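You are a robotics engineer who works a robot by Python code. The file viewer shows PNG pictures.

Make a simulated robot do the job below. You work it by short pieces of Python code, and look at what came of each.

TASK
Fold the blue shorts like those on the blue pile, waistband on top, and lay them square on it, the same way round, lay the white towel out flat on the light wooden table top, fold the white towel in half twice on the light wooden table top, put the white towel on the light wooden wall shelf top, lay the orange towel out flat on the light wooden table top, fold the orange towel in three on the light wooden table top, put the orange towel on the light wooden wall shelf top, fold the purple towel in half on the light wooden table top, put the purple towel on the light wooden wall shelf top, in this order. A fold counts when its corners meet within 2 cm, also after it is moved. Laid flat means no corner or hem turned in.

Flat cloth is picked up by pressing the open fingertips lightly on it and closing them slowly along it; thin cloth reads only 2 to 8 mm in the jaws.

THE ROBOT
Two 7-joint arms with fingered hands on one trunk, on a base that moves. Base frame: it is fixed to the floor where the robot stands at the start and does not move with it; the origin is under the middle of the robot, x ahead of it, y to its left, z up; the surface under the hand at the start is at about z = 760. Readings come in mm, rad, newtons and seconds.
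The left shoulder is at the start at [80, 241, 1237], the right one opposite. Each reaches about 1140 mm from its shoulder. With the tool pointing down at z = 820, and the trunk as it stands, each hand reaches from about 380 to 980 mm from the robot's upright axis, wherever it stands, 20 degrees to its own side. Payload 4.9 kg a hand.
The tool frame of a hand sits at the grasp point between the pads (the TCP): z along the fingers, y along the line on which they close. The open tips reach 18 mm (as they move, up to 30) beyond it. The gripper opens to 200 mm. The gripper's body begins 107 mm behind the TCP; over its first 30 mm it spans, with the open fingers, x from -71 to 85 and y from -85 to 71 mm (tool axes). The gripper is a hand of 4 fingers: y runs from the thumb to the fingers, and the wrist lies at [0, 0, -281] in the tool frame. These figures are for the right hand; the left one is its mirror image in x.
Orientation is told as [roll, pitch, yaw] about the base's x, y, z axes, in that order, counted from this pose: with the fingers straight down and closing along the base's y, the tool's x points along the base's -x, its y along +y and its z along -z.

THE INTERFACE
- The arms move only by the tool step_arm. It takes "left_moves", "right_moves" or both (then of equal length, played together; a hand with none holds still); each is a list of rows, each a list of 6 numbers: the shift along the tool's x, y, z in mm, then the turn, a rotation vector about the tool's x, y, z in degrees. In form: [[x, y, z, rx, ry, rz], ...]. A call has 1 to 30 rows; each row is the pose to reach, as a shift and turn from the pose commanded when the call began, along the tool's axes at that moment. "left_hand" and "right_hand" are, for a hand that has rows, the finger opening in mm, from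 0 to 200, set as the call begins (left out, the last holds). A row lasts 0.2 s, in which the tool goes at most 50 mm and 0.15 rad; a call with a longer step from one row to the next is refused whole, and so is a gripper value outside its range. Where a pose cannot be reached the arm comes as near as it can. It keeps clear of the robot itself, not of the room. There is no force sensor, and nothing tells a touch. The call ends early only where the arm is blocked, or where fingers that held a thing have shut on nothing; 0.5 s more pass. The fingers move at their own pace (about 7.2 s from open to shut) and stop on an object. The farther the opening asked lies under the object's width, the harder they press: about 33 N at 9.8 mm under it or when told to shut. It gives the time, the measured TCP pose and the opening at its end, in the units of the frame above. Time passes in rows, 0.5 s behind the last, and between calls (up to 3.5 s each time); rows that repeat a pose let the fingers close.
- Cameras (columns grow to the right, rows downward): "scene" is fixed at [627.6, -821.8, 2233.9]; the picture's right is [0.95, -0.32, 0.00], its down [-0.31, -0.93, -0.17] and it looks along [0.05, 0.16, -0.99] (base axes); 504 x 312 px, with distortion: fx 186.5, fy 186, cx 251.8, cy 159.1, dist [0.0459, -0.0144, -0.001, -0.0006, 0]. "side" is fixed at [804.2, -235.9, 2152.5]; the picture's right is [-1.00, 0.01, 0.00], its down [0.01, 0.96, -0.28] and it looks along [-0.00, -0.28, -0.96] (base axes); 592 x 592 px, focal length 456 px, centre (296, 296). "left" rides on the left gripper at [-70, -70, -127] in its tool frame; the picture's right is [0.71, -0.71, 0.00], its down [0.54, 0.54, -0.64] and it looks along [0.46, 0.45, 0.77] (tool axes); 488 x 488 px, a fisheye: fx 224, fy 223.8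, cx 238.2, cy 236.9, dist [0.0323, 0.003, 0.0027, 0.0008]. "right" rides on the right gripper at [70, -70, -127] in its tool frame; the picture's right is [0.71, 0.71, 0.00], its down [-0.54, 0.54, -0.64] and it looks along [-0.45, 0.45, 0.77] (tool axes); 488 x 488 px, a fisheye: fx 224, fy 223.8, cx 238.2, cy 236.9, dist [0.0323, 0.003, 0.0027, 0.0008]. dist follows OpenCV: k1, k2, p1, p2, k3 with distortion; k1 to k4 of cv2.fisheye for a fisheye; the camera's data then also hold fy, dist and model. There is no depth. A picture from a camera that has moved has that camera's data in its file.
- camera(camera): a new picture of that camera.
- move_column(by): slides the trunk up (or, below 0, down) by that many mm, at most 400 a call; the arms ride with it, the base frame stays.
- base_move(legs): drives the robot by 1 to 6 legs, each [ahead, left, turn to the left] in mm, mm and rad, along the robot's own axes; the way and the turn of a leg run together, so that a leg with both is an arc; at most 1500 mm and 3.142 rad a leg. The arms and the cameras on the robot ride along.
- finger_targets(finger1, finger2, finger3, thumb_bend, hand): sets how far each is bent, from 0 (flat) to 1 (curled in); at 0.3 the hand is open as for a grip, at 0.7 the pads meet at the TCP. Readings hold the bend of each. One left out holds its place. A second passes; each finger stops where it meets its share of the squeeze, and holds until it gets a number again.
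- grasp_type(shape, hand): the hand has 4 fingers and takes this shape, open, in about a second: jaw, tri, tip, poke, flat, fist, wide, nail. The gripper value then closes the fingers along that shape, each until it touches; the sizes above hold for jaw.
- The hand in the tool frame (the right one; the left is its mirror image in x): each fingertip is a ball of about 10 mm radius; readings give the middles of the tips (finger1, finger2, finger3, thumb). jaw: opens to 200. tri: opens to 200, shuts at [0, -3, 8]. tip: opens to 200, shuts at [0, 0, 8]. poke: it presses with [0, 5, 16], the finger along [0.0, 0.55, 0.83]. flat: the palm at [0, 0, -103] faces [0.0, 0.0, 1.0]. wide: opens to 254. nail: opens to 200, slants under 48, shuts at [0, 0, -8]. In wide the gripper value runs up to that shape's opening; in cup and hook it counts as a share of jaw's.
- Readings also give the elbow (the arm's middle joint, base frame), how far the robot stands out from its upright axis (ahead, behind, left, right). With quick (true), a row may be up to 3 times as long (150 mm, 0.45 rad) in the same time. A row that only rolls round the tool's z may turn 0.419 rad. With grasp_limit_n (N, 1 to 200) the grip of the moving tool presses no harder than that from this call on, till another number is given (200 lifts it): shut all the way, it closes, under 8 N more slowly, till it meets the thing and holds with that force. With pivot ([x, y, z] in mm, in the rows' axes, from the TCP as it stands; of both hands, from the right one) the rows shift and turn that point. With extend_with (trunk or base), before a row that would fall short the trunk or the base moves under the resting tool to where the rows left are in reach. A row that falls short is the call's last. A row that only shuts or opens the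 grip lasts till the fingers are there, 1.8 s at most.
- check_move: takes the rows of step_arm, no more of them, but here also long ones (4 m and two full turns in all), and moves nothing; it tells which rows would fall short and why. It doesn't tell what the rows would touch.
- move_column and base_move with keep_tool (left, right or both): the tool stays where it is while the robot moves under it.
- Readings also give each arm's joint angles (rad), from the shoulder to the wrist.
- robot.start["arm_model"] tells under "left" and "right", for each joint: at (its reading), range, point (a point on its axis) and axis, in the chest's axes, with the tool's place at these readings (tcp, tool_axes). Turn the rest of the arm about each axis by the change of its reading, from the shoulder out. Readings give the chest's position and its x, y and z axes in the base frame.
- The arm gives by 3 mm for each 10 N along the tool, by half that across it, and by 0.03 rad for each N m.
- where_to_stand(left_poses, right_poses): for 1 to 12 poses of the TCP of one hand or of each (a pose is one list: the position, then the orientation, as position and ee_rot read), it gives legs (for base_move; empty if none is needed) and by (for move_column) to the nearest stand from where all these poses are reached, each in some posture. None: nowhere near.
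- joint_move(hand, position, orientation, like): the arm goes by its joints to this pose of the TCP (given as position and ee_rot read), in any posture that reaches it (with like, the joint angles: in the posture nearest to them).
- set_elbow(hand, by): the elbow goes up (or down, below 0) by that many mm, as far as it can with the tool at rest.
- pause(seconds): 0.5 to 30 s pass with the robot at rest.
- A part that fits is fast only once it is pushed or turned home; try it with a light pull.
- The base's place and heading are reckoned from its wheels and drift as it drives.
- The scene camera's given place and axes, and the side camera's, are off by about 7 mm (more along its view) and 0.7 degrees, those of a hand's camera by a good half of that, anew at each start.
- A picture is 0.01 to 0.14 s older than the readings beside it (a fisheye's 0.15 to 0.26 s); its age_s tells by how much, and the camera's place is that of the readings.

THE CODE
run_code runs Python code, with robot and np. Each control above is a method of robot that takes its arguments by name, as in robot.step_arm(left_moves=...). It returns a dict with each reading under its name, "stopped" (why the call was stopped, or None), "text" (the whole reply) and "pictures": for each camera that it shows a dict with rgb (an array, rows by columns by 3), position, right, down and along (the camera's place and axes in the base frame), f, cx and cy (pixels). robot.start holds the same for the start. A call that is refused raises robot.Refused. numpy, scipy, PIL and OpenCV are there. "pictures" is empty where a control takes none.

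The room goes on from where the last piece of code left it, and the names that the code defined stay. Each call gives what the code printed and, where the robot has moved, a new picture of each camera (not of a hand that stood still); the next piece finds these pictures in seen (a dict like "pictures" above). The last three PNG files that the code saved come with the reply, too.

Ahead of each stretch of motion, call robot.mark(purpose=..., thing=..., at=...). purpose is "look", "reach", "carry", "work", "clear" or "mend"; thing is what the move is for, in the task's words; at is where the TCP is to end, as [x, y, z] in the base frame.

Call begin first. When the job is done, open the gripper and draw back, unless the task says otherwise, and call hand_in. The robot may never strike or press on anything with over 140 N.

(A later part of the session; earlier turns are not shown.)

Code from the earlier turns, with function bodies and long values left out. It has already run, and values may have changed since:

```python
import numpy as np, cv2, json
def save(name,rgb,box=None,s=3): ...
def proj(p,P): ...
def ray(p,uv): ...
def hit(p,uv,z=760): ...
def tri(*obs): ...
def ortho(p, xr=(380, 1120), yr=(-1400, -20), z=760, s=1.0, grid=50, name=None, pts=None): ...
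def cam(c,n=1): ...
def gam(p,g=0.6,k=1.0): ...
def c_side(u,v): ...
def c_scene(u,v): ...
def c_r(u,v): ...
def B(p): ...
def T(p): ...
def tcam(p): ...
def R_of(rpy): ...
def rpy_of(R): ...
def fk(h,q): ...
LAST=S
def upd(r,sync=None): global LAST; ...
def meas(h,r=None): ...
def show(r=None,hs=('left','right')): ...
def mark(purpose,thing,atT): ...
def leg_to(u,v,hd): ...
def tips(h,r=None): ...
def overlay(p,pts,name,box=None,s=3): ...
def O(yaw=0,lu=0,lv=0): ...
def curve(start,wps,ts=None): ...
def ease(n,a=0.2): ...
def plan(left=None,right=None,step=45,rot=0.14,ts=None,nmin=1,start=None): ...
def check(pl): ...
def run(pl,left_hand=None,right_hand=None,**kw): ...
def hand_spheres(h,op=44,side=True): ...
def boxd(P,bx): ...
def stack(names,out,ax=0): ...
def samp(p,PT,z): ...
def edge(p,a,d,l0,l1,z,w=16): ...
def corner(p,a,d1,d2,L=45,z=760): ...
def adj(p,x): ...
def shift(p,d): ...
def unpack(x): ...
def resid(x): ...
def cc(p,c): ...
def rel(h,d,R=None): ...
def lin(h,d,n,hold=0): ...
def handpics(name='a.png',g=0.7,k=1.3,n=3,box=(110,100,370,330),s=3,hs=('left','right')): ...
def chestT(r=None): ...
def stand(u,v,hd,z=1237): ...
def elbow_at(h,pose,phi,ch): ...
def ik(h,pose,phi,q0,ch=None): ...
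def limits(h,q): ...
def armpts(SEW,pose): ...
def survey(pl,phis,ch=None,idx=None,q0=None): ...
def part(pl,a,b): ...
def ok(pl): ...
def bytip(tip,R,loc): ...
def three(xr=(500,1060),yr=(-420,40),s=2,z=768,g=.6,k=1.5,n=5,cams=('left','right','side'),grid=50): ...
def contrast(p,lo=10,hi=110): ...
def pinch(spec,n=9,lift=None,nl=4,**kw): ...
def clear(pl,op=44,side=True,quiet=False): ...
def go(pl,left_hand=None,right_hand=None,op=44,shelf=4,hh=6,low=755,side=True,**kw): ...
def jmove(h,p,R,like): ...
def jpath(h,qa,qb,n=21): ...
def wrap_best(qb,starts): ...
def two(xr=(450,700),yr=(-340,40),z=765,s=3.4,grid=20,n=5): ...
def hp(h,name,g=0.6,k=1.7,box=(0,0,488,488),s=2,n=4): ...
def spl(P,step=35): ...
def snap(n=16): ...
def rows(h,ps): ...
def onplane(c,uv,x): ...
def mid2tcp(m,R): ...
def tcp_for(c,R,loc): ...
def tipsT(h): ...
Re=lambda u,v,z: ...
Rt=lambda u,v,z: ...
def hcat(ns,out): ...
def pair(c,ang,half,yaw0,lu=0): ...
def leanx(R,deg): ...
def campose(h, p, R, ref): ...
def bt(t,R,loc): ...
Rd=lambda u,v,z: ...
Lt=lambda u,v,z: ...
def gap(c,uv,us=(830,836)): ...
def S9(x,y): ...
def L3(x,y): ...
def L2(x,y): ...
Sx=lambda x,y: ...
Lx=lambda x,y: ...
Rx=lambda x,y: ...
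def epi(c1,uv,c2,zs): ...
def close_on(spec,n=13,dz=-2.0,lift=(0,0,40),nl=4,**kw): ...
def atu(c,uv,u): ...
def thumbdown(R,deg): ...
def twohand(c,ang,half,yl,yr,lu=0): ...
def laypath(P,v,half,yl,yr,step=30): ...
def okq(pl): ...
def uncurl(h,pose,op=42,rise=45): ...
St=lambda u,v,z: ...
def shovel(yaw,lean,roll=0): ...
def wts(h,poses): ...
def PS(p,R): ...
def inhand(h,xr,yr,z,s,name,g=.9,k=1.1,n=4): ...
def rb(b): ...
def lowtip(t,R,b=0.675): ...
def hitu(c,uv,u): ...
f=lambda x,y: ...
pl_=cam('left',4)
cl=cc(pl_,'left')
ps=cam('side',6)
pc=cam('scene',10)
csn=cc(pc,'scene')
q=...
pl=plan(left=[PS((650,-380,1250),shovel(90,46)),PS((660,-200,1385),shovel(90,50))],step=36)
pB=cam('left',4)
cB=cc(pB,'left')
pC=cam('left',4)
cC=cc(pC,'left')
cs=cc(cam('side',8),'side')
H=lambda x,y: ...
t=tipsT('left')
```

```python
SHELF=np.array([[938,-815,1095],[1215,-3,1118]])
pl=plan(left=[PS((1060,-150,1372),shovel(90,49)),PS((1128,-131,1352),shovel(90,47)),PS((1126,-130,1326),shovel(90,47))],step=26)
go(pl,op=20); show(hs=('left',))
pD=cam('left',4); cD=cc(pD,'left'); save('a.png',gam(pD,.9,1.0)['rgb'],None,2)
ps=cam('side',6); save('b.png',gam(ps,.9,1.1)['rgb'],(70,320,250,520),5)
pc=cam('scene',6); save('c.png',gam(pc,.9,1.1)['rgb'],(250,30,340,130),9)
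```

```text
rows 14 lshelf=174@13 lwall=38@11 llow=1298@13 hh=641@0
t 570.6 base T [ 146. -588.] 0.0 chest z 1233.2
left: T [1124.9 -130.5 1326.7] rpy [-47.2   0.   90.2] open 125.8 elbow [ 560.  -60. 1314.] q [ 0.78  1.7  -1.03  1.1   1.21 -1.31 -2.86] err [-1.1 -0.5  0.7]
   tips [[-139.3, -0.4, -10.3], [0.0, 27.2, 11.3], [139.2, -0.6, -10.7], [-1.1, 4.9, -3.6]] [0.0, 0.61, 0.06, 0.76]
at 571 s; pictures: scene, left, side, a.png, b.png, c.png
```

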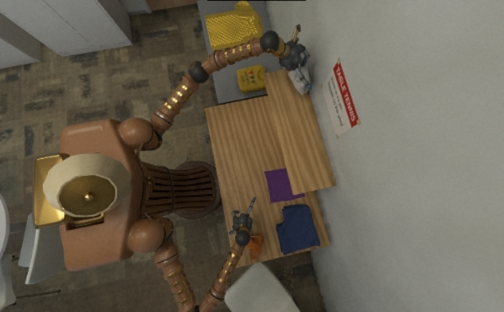

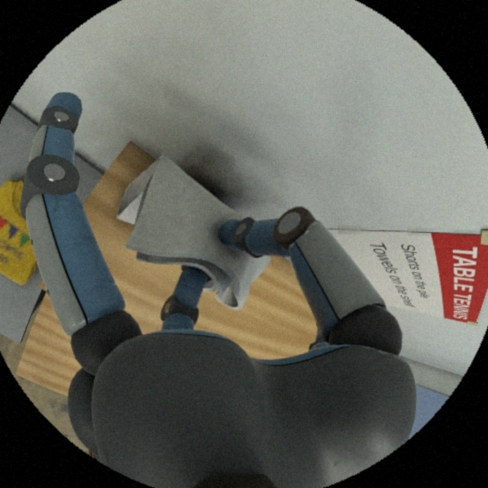

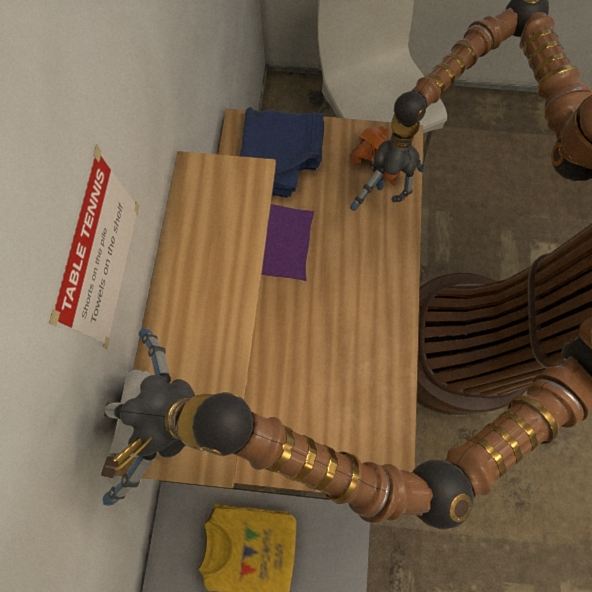

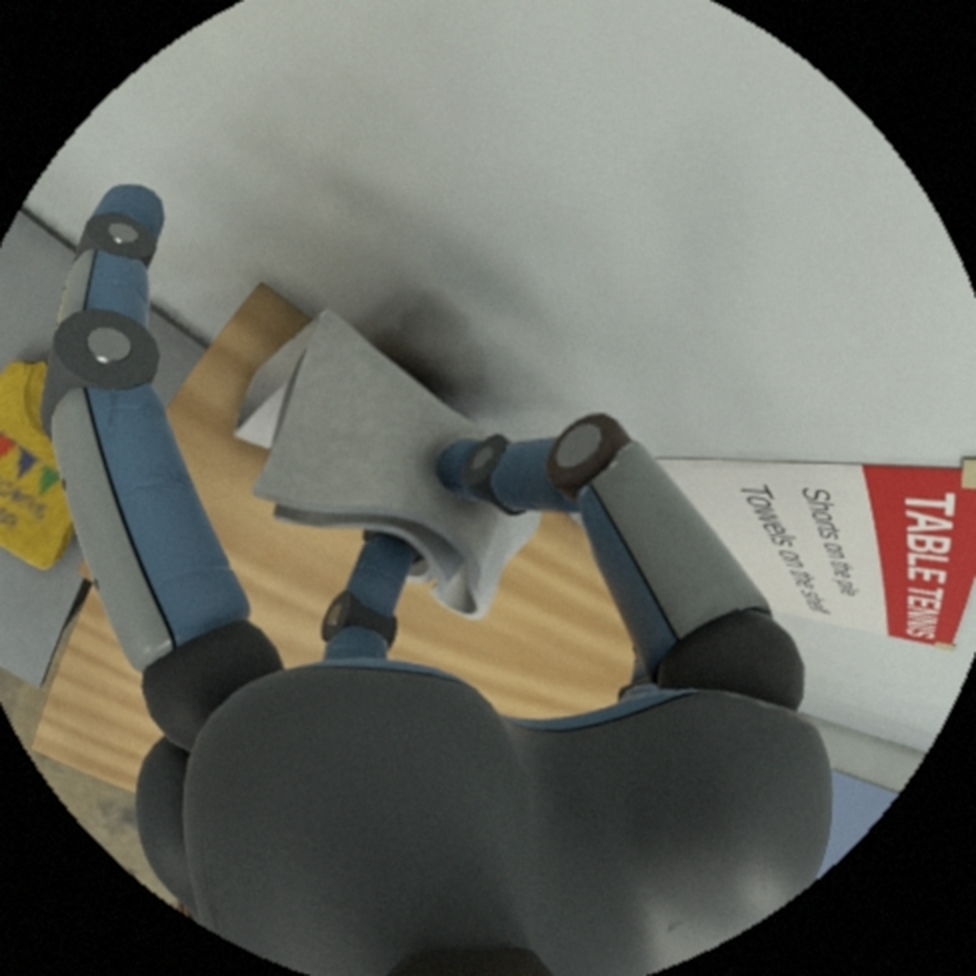

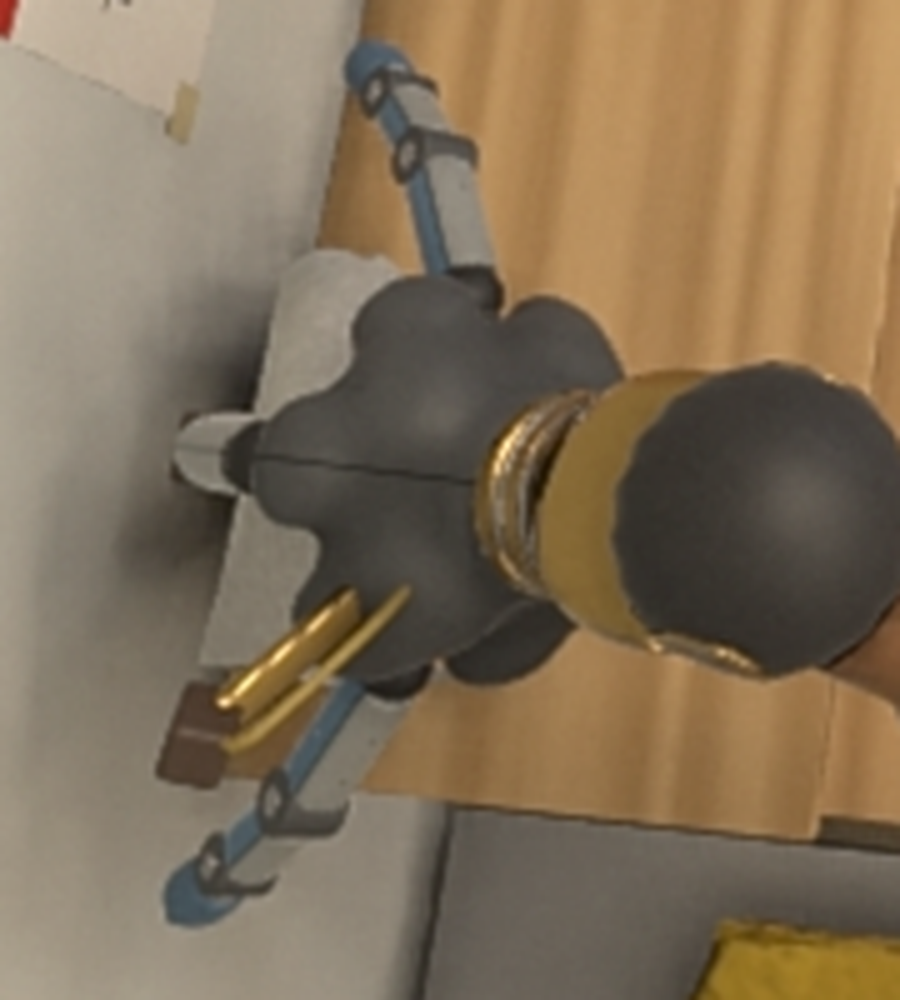

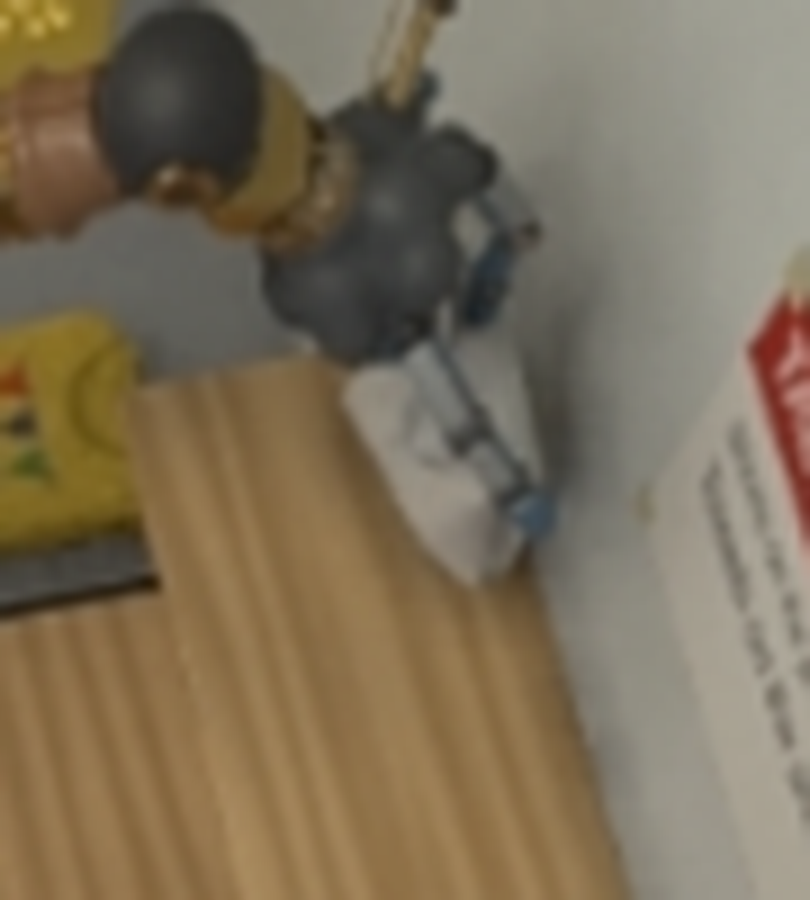

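```python
csn=cc(pc,'scene')
Sx=lambda x,y:(250+x/9,30+y/9)
print(tri((cD,H(236,435)),(csn,Sx(343,400))))
for z in(1116,1135): print(hit(cD,H(236,435),z),hit(csn,Sx(343,400),z),hit(csn,Sx(475,585),z),hit(csn,Sx(525,550),z))
print('BL',tri((cD,H(262,283)),(cC,H(323,150))),hit(cD,H(262,283),1116))
print('FL',tri((cD,H(78,572)),(cC,H(149,329))))
print('scene BL,FL',hit(csn,Sx(125,390),1116),hit(csn,Sx(560,640),1116))
```

```text
(array([1095.06235204,  -58.75011062, 1133.53058608]), [3.9976747136050066, 3.9976747136048845])
[1092.22708519  -56.86666618 1116.        ] [1104.93539103  -49.62041825 1116.        ] [1162.38552109 -209.43545866 1116.        ] [1203.85733379 -191.13479232 1116.        ]
[1091.44090622  -56.93225389 1135.        ] [1098.14213735  -61.39703188 1135.        ] [1154.61333404 -218.48887088 1135.        ] [1195.37847921 -200.50004252 1135.        ]
BL (array([1198.01708465,   -1.49388833, 1118.01853891]), [0.5357046226608736, 0.5357046226608004]) [1198.86228186   -1.68579597 1116.        ]
FL (array([ 940.04913191,   -4.45762406, 1116.91766924]), [0.21873149060997113, 0.21873149061005318])
scene BL,FL [ 952.03874358   -8.44040072 1116.        ] [1210.46129402 -262.92990835 1116.        ]
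at 571 s; pictures: none, as the robot has not moved
```

```python
SHELF=np.array([[940,-810,1097],[1215,-2,1118]])
pl=plan(left=[PS((1106,-130,1313),shovel(90,47)),PS((1060,-130,1301),shovel(90,48)),PS((1010,-130,1270),shovel(90,51)),PS((972,-130,1226),shovel(90,54))],step=20)
go(pl,op=20); show(hs=('left',))
pD=cam('left',4); cD=cc(pD,'left'); save('a.png',gam(pD,.9,1.0)['rgb'],None,2)
ps=cam('side',6); save('b.png',gam(ps,.9,1.1)['rgb'],(100,320,280,520),5)
pc=cam('scene',6); save('c.png',gam(pc,.9,1.1)['rgb'],(240,40,330,130),9)
```

```text
rows 12 lshelf=74@11 lwall=46@0 llow=1198@11 hh=609@11
t 574.0 base T [ 146. -588.] 0.0 chest z 1232.1
left: T [ 971.  -129.9 1225.8] rpy [-53.9   0.   90.2] open 125.8 elbow [ 428.   51. 1187.] q [ 1.17  1.43 -1.07  1.86  1.03 -1.3  -2.57] err [-1.   0.1 -0.2]
   tips [[-139.3, -0.4, -10.3], [0.0, 27.2, 11.3], [139.2, -0.6, -10.7], [-1.1, 4.9, -3.6]] [0.0, 0.61, 0.06, 0.76]
at 574 s; pictures: scene, left, side, a.png, b.png, c.png
```

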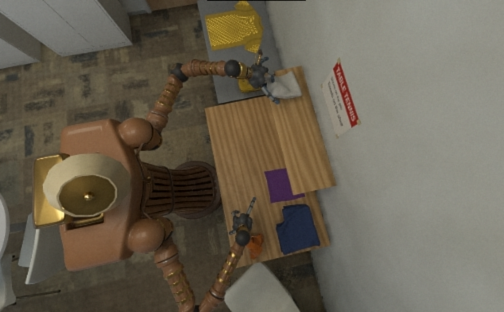

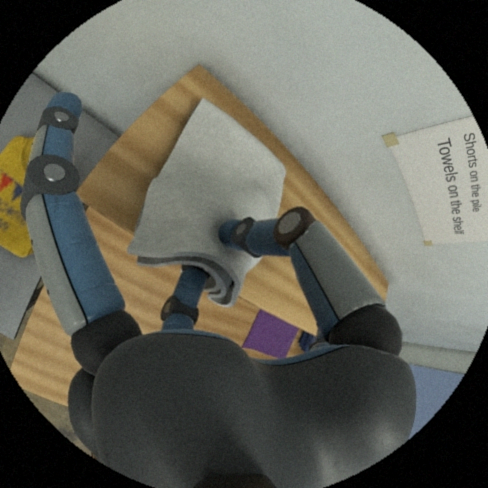

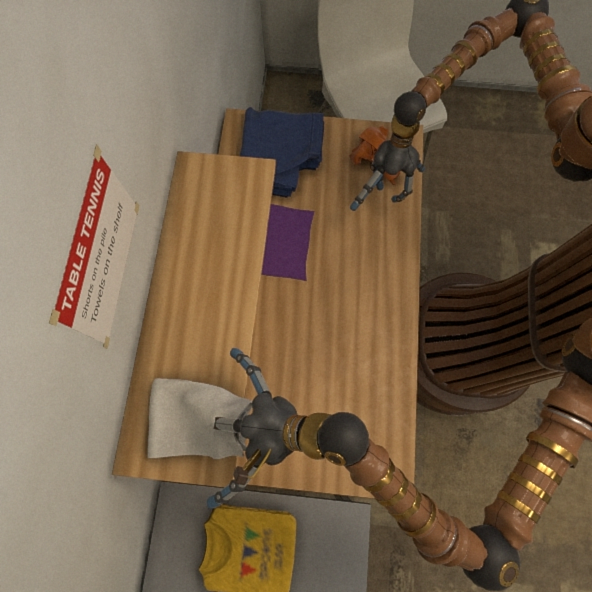

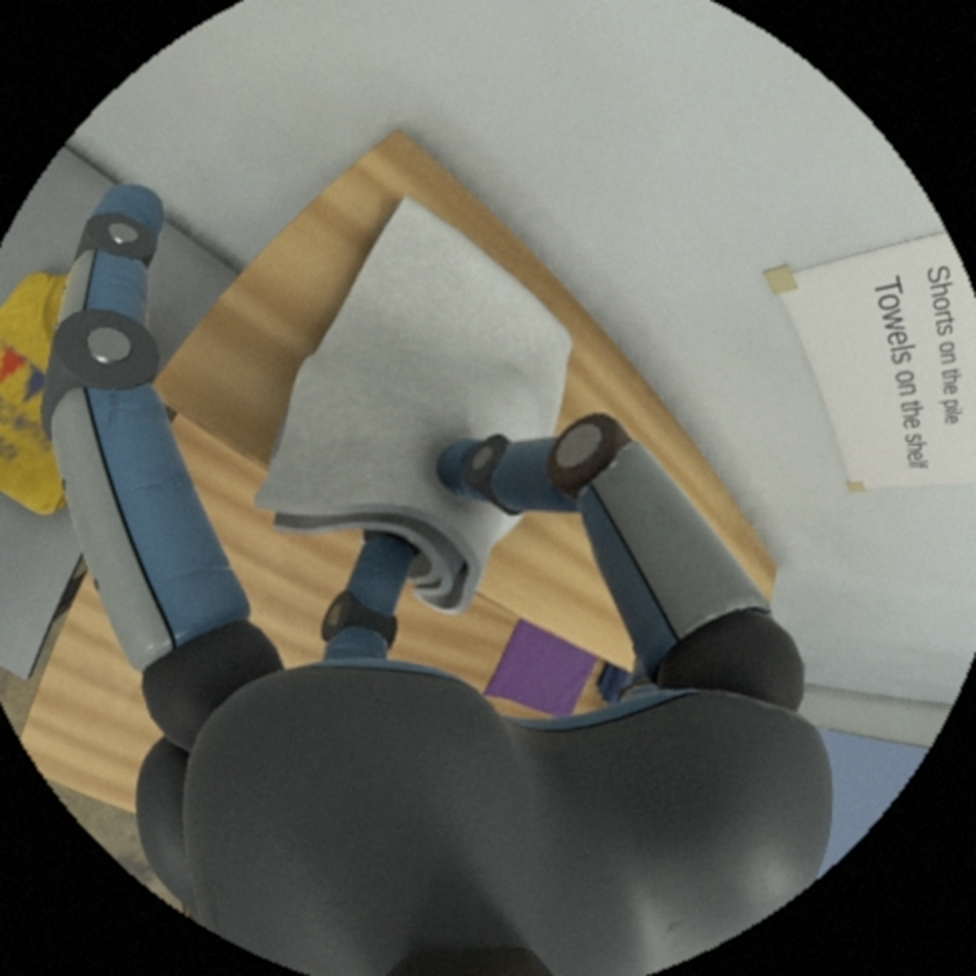

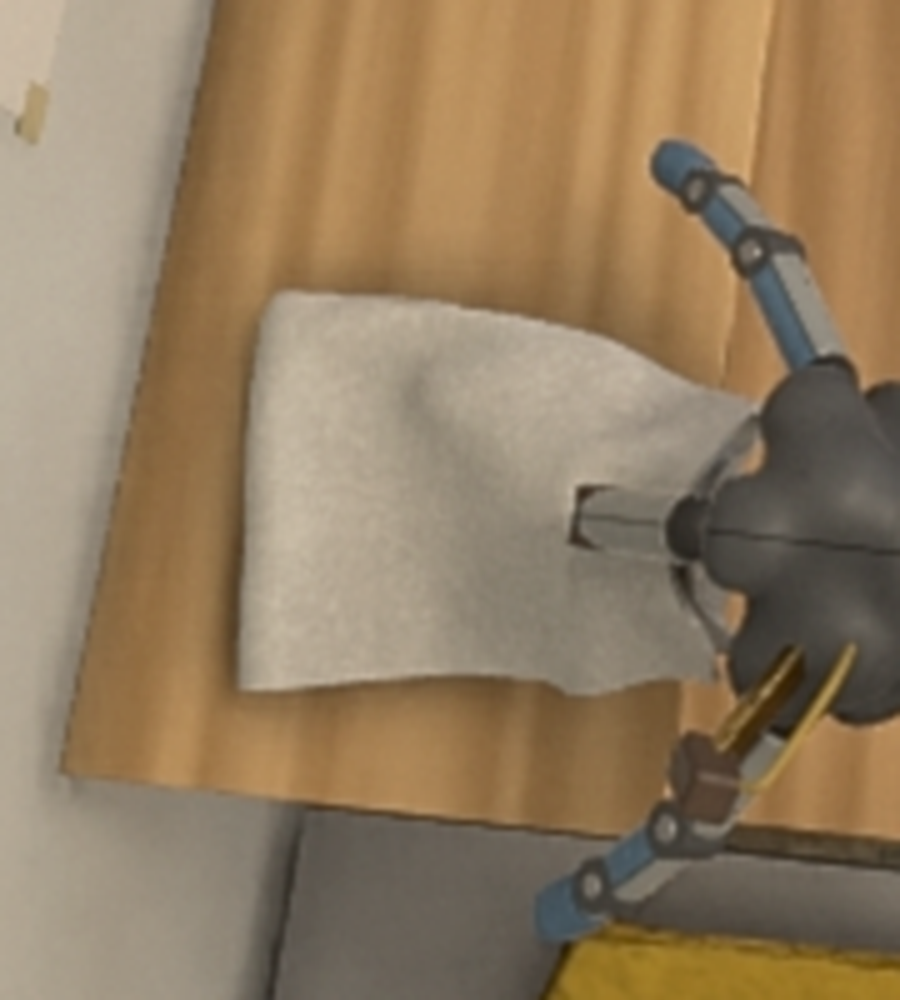

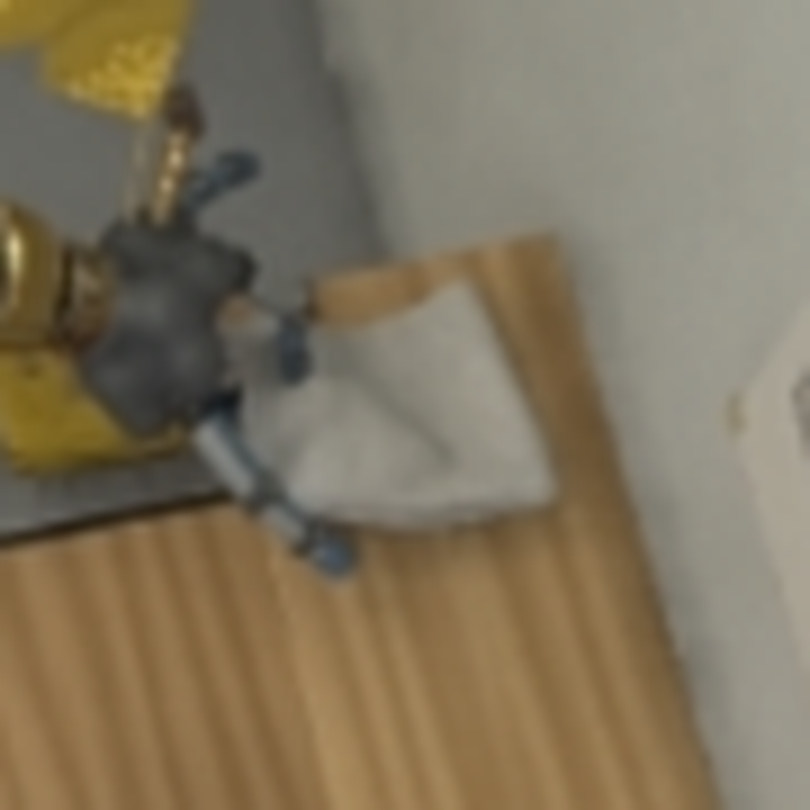

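```python
pl=plan(left=[PS((946,-130,1186),shovel(90,57)),PS((932,-130,1156),shovel(90,59)),PS((929,-130,1141),shovel(90,60))],step=14)
for p,R in pl['left']: print((p+R@[0,27.2,11.3]).round(0),end=' ')
assert ok(pl); run(pl); show(hs=('left',))
pD=cam('left',4); cD=cc(pD,'left'); save('a.png',gam(pD,.9,1.0)['rgb'],None,2)
ps=cam('side',6); save('b.png',gam(ps,.9,1.1)['rgb'],(100,320,300,520),5)
pc=cam('scene',6); save('c.png',gam(pc,.9,1.1)['rgb'],(240,40,330,130),9)
```

```text
[ 962. -130. 1193.] [ 956. -130. 1184.] [ 949. -130. 1173.] [ 943. -130. 1162.] [ 938. -130. 1151.] [ 932. -130. 1140.] [ 928. -130. 1128.] [ 926. -130. 1117.] [ 925. -130. 1112.] t 576.5 base T [ 146. -588.] 0.0 chest z 1232.1
left: T [ 928.5 -129.5 1141. ] rpy [-60.2   0.1  90.1] open 125.8 elbow [ 364.   55. 1088.] q [ 1.32  1.21 -1.18  2.08  0.82 -1.19 -2.54] err [-0.5  0.5 -0. ]
   tips [[-139.3, -0.4, -10.3], [0.0, 27.2, 11.3], [139.2, -0.6, -10.7], [-1.1, 4.9, -3.6]] [0.0, 0.61, 0.06, 0.76]
at 577 s; pictures: scene, left, side, a.png, b.png, c.png
```

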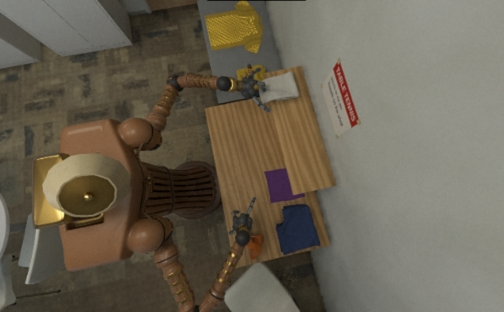

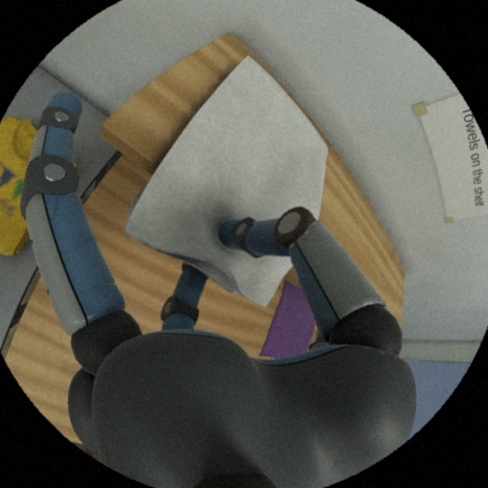

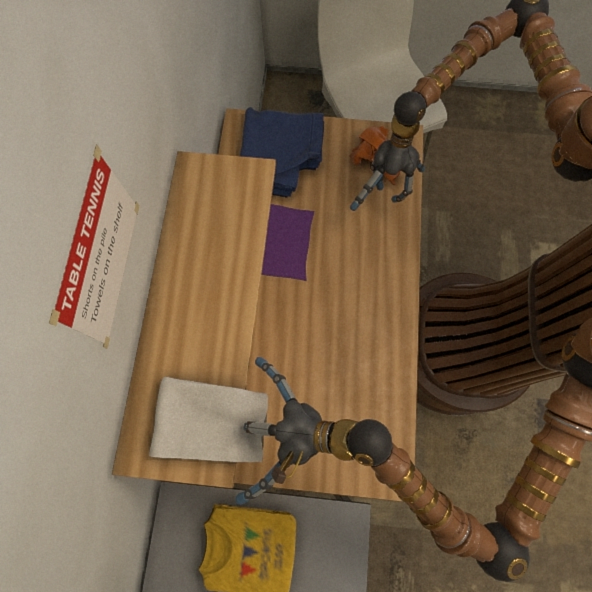

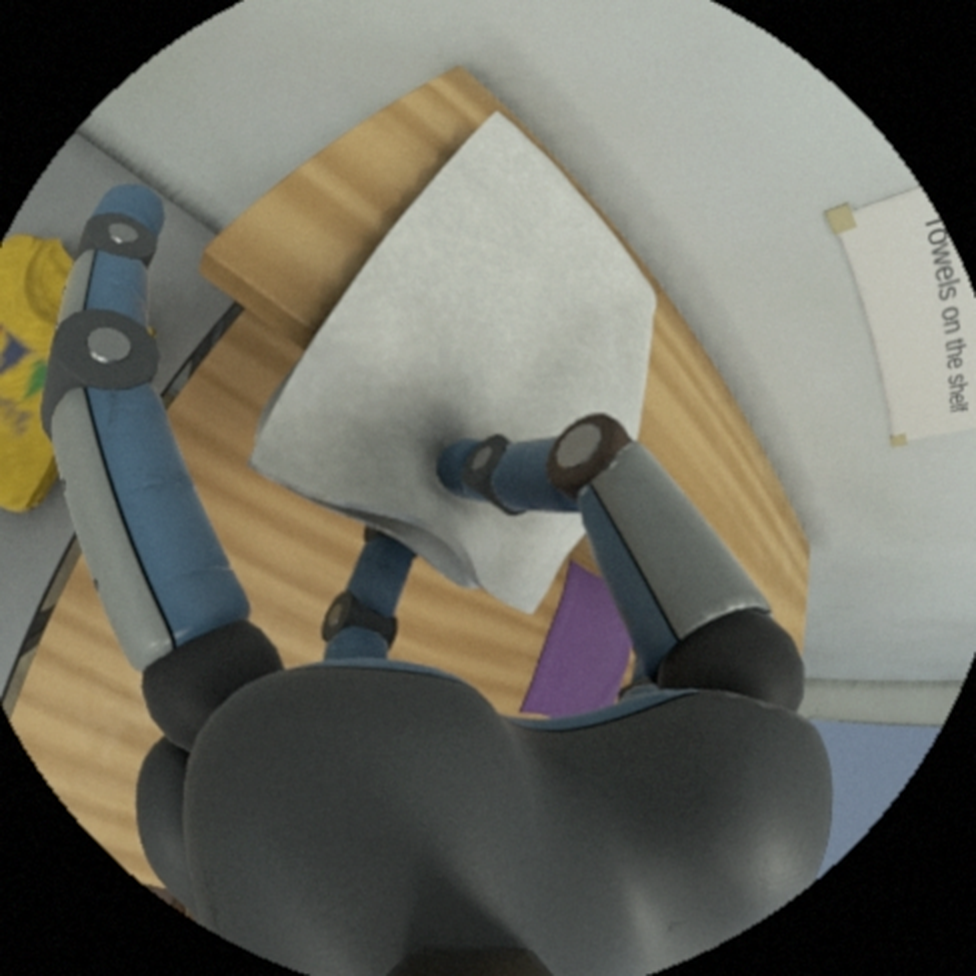

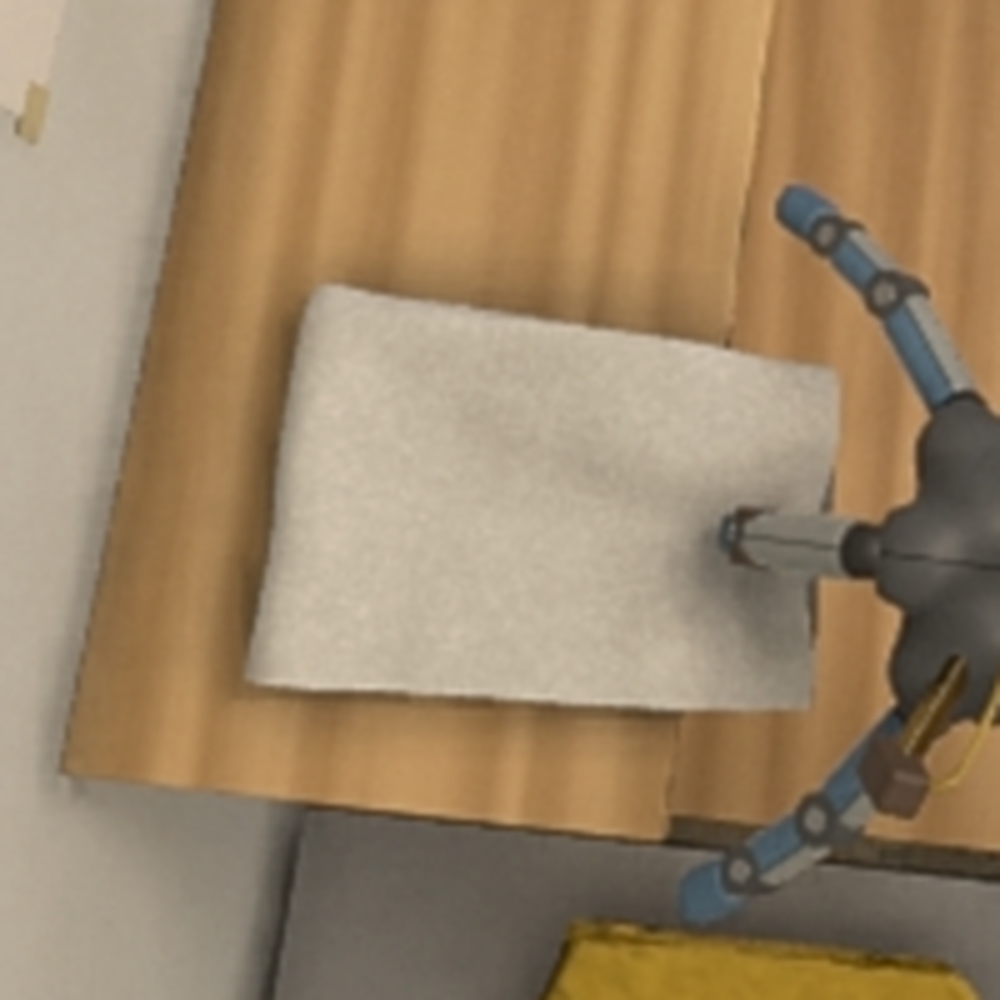

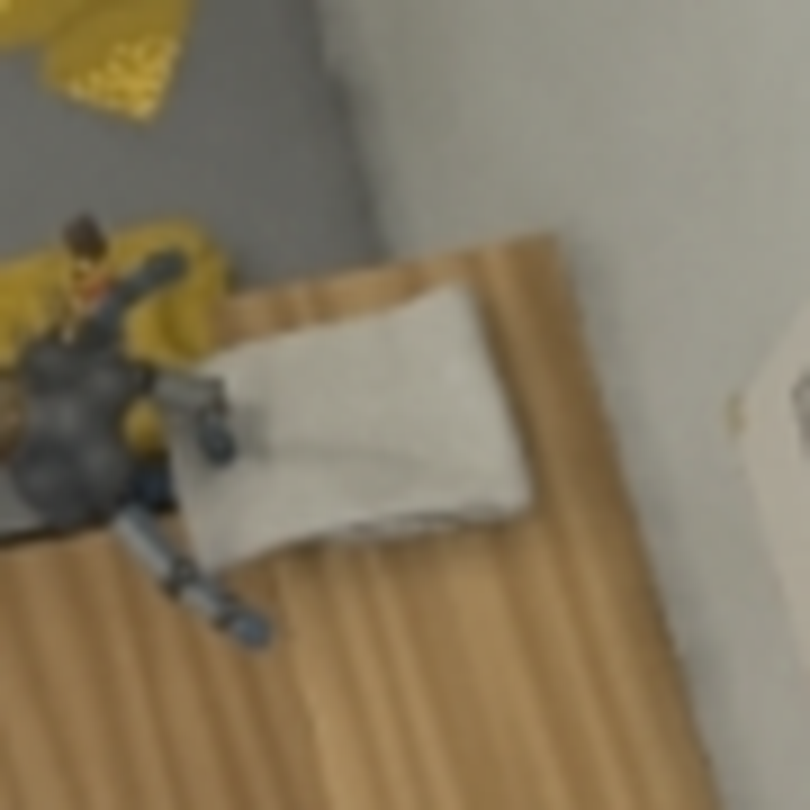

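```python
mark('clear','white towel',(929,-130,1141))
r=upd(robot.finger_targets(hand='left',thumb_bend=0.55,finger2=0.34)); print(r['left_fingertips'],r['left_bend'])
pD=cam('left',4); cD=cc(pD,'left'); save('a.png',gam(pD,.9,1.0)['rgb'],None,2)
cs=cc(cam('side',6),'side'); ortho(gam(cs,.9,1.1),xr=(840,1230),yr=(-300,30),z=1130,s=2.5,name='b.png')
```

```text
[[-139.3, -0.4, -10.3], [-0.1, 70.3, 15.1], [139.2, -0.6, -10.7], [0.4, -46.3, 8.6]] [0.0, 0.45, 0.06, 0.55]
at 579 s; pictures: scene, left, side, a.png, b.png
```

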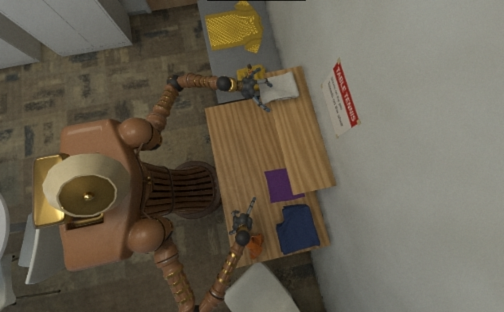

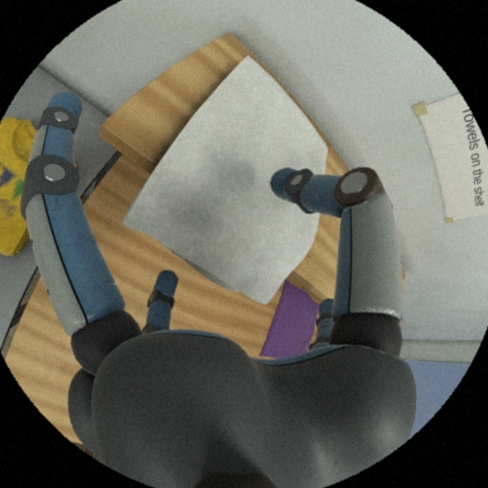

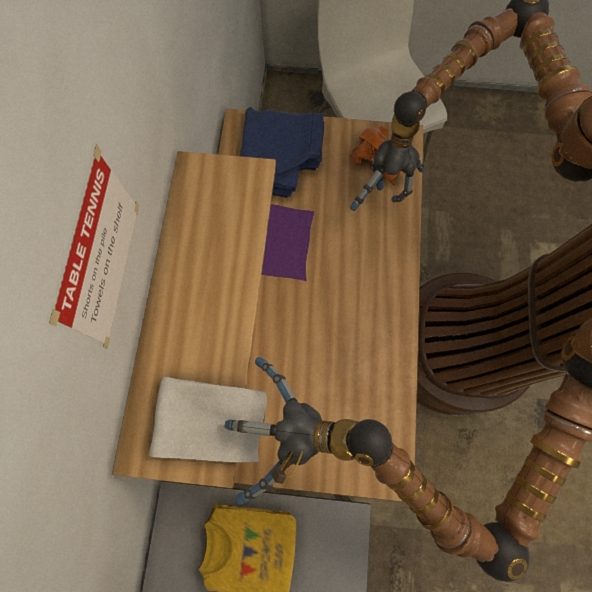

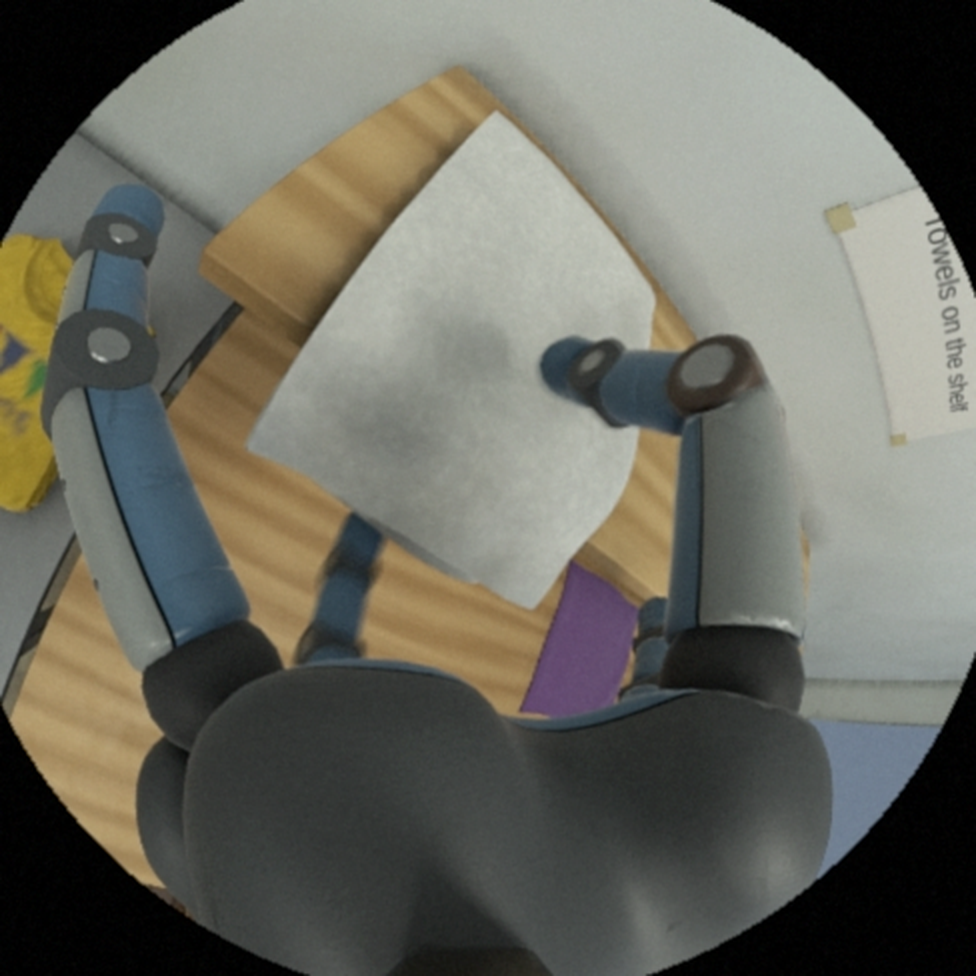

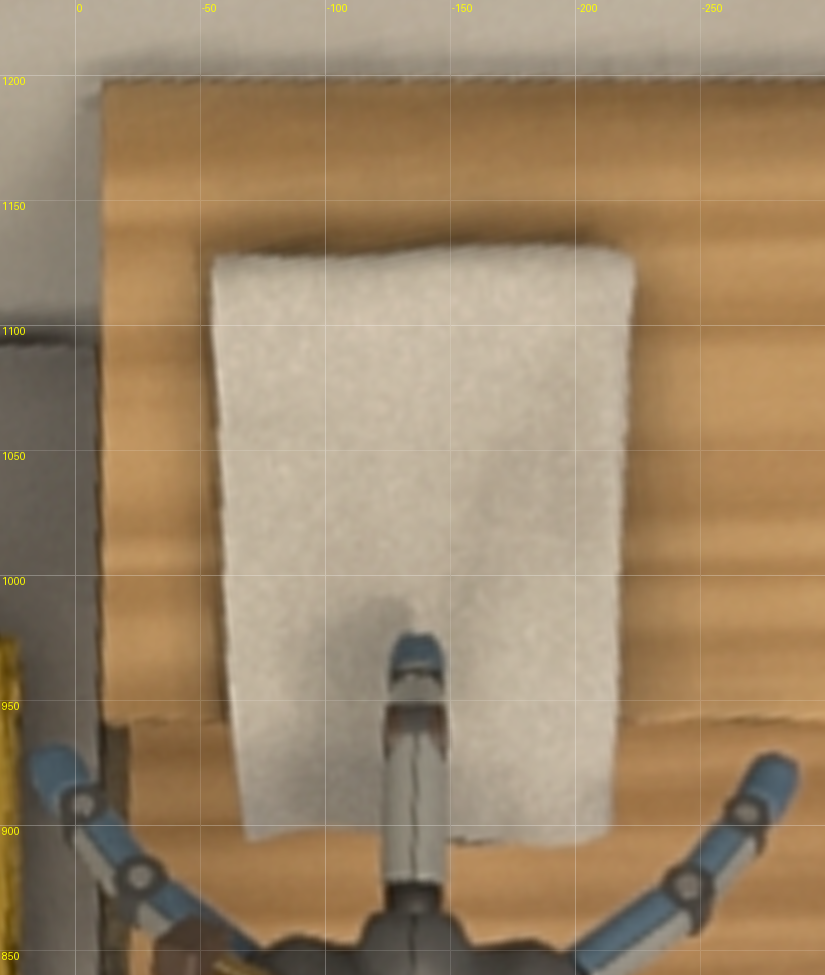

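```python
mark('carry','white towel',(1014,-132,1130))
r=upd(robot.finger_targets(hand='left',thumb_bend=0.675,finger2=0.1)); print(r['left_fingertips'],r['left_bend'])
Rs=shovel(90,60); th=np.array([0,-16,8.])
pl=plan(left=[bt((955,-131,1156),Rs,th),bt((964,-132,1149),Rs,th),bt((965,-132,1137),Rs,th)],step=7)
assert ok(pl); run(pl); show(hs=('left',)); print(tipsT('left'))
pD=cam('left',4); cD=cc(pD,'left'); save('a.png',gam(pD,.9,1.0)['rgb'],None,2)
```

```text
[[-139.3, -0.4, -10.3], [0.1, 139.4, -9.7], [139.2, -0.6, -10.7], [-0.2, -18.6, 7.6]] [0.0, 0.08, 0.06, 0.67]
t 582.0 base T [ 146. -588.] 0.0 chest z 1232.2
left: T [ 948.9 -132.1 1128.9] rpy [-60.3   0.   90. ] open 128.0 elbow [ 377.   48. 1084.] q [ 1.29  1.2  -1.2   2.03  0.79 -1.16 -2.55] err [-1.2 -0.1  1.8]
   tips [[-139.3, -0.4, -10.3], [0.1, 139.4, -9.7], [139.2, -0.6, -10.7], [-0.1, -19.3, 9.2]] [0.0, 0.08, 0.06, 0.67]
[[ 940.3    7.2 1134.4]
 [ 871.4 -132.2 1012.7]
 [ 939.8 -271.3 1134.7]
 [ 966.5 -132.1 1141.1]]
at 582 s; pictures: scene, left, side, a.png
```

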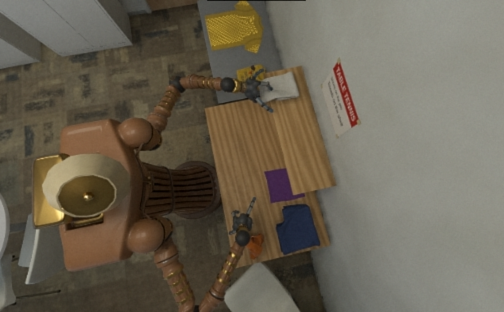

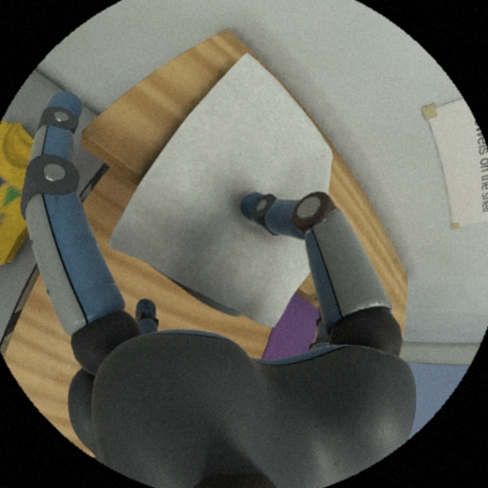

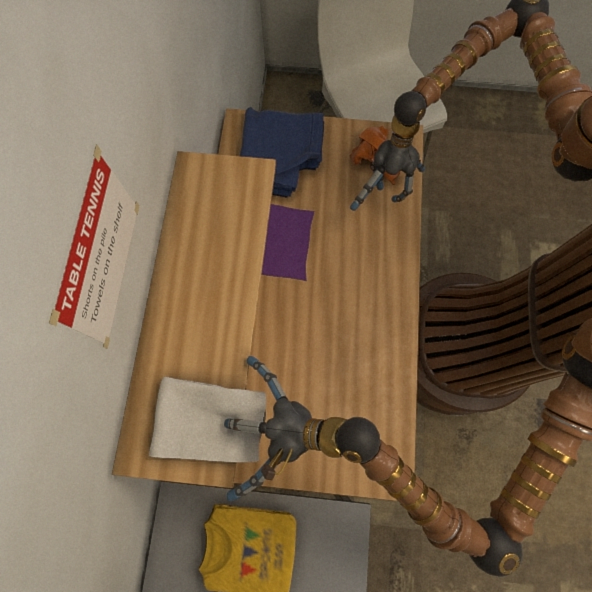

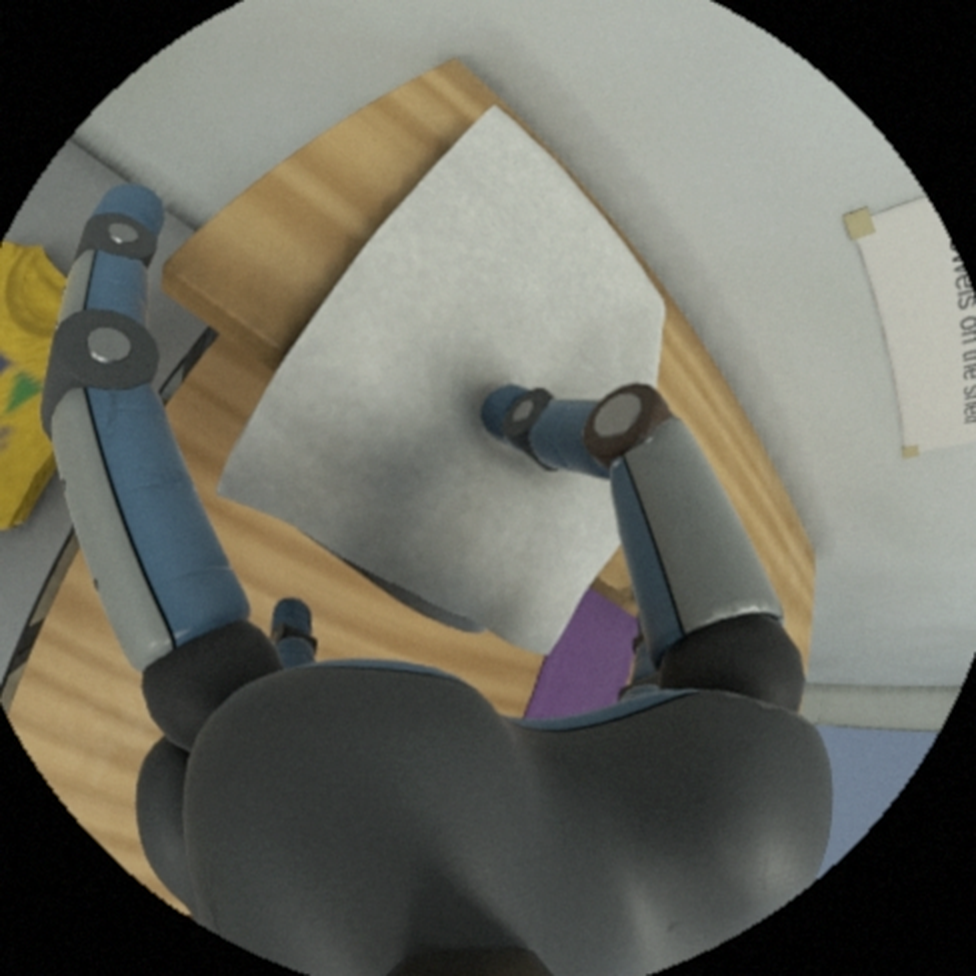

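```python
pl=plan(left=[bt((1027,-132,1137.6),Rs,th)],step=10)
assert ok(pl); run(pl); show(hs=('left',)); print(tipsT('left'))
pD=cam('left',4); cD=cc(pD,'left'); save('a.png',gam(pD,.9,1.0)['rgb'],None,2)
cs=cc(cam('side',6),'side'); ortho(gam(cs,.9,1.1),xr=(840,1230),yr=(-300,30),z=1132,s=2.5,name='b.png')
```

```text
t 583.9 base T [ 146. -588.] 0.0 chest z 1232.1
left: T [1010.9 -131.7 1129.3] rpy [-60.2   0.1  90.1] open 127.7 elbow [ 423.   33. 1100.] q [ 1.18  1.24 -1.18  1.86  0.79 -1.1  -2.58] err [-1.2  0.3  1.6]
   tips [[-139.3, -0.4, -10.3], [0.1, 139.4, -9.7], [139.2, -0.6, -10.7], [0.0, -17.5, 8.6]] [0.0, 0.08, 0.06, 0.67]
[[1002.     7.6 1134.5]
 [ 933.2 -132.1 1013.1]
 [1002.1 -270.9 1135.4]
 [1027.1 -131.6 1140.2]]
at 584 s; pictures: scene, left, side, a.png, b.png
```

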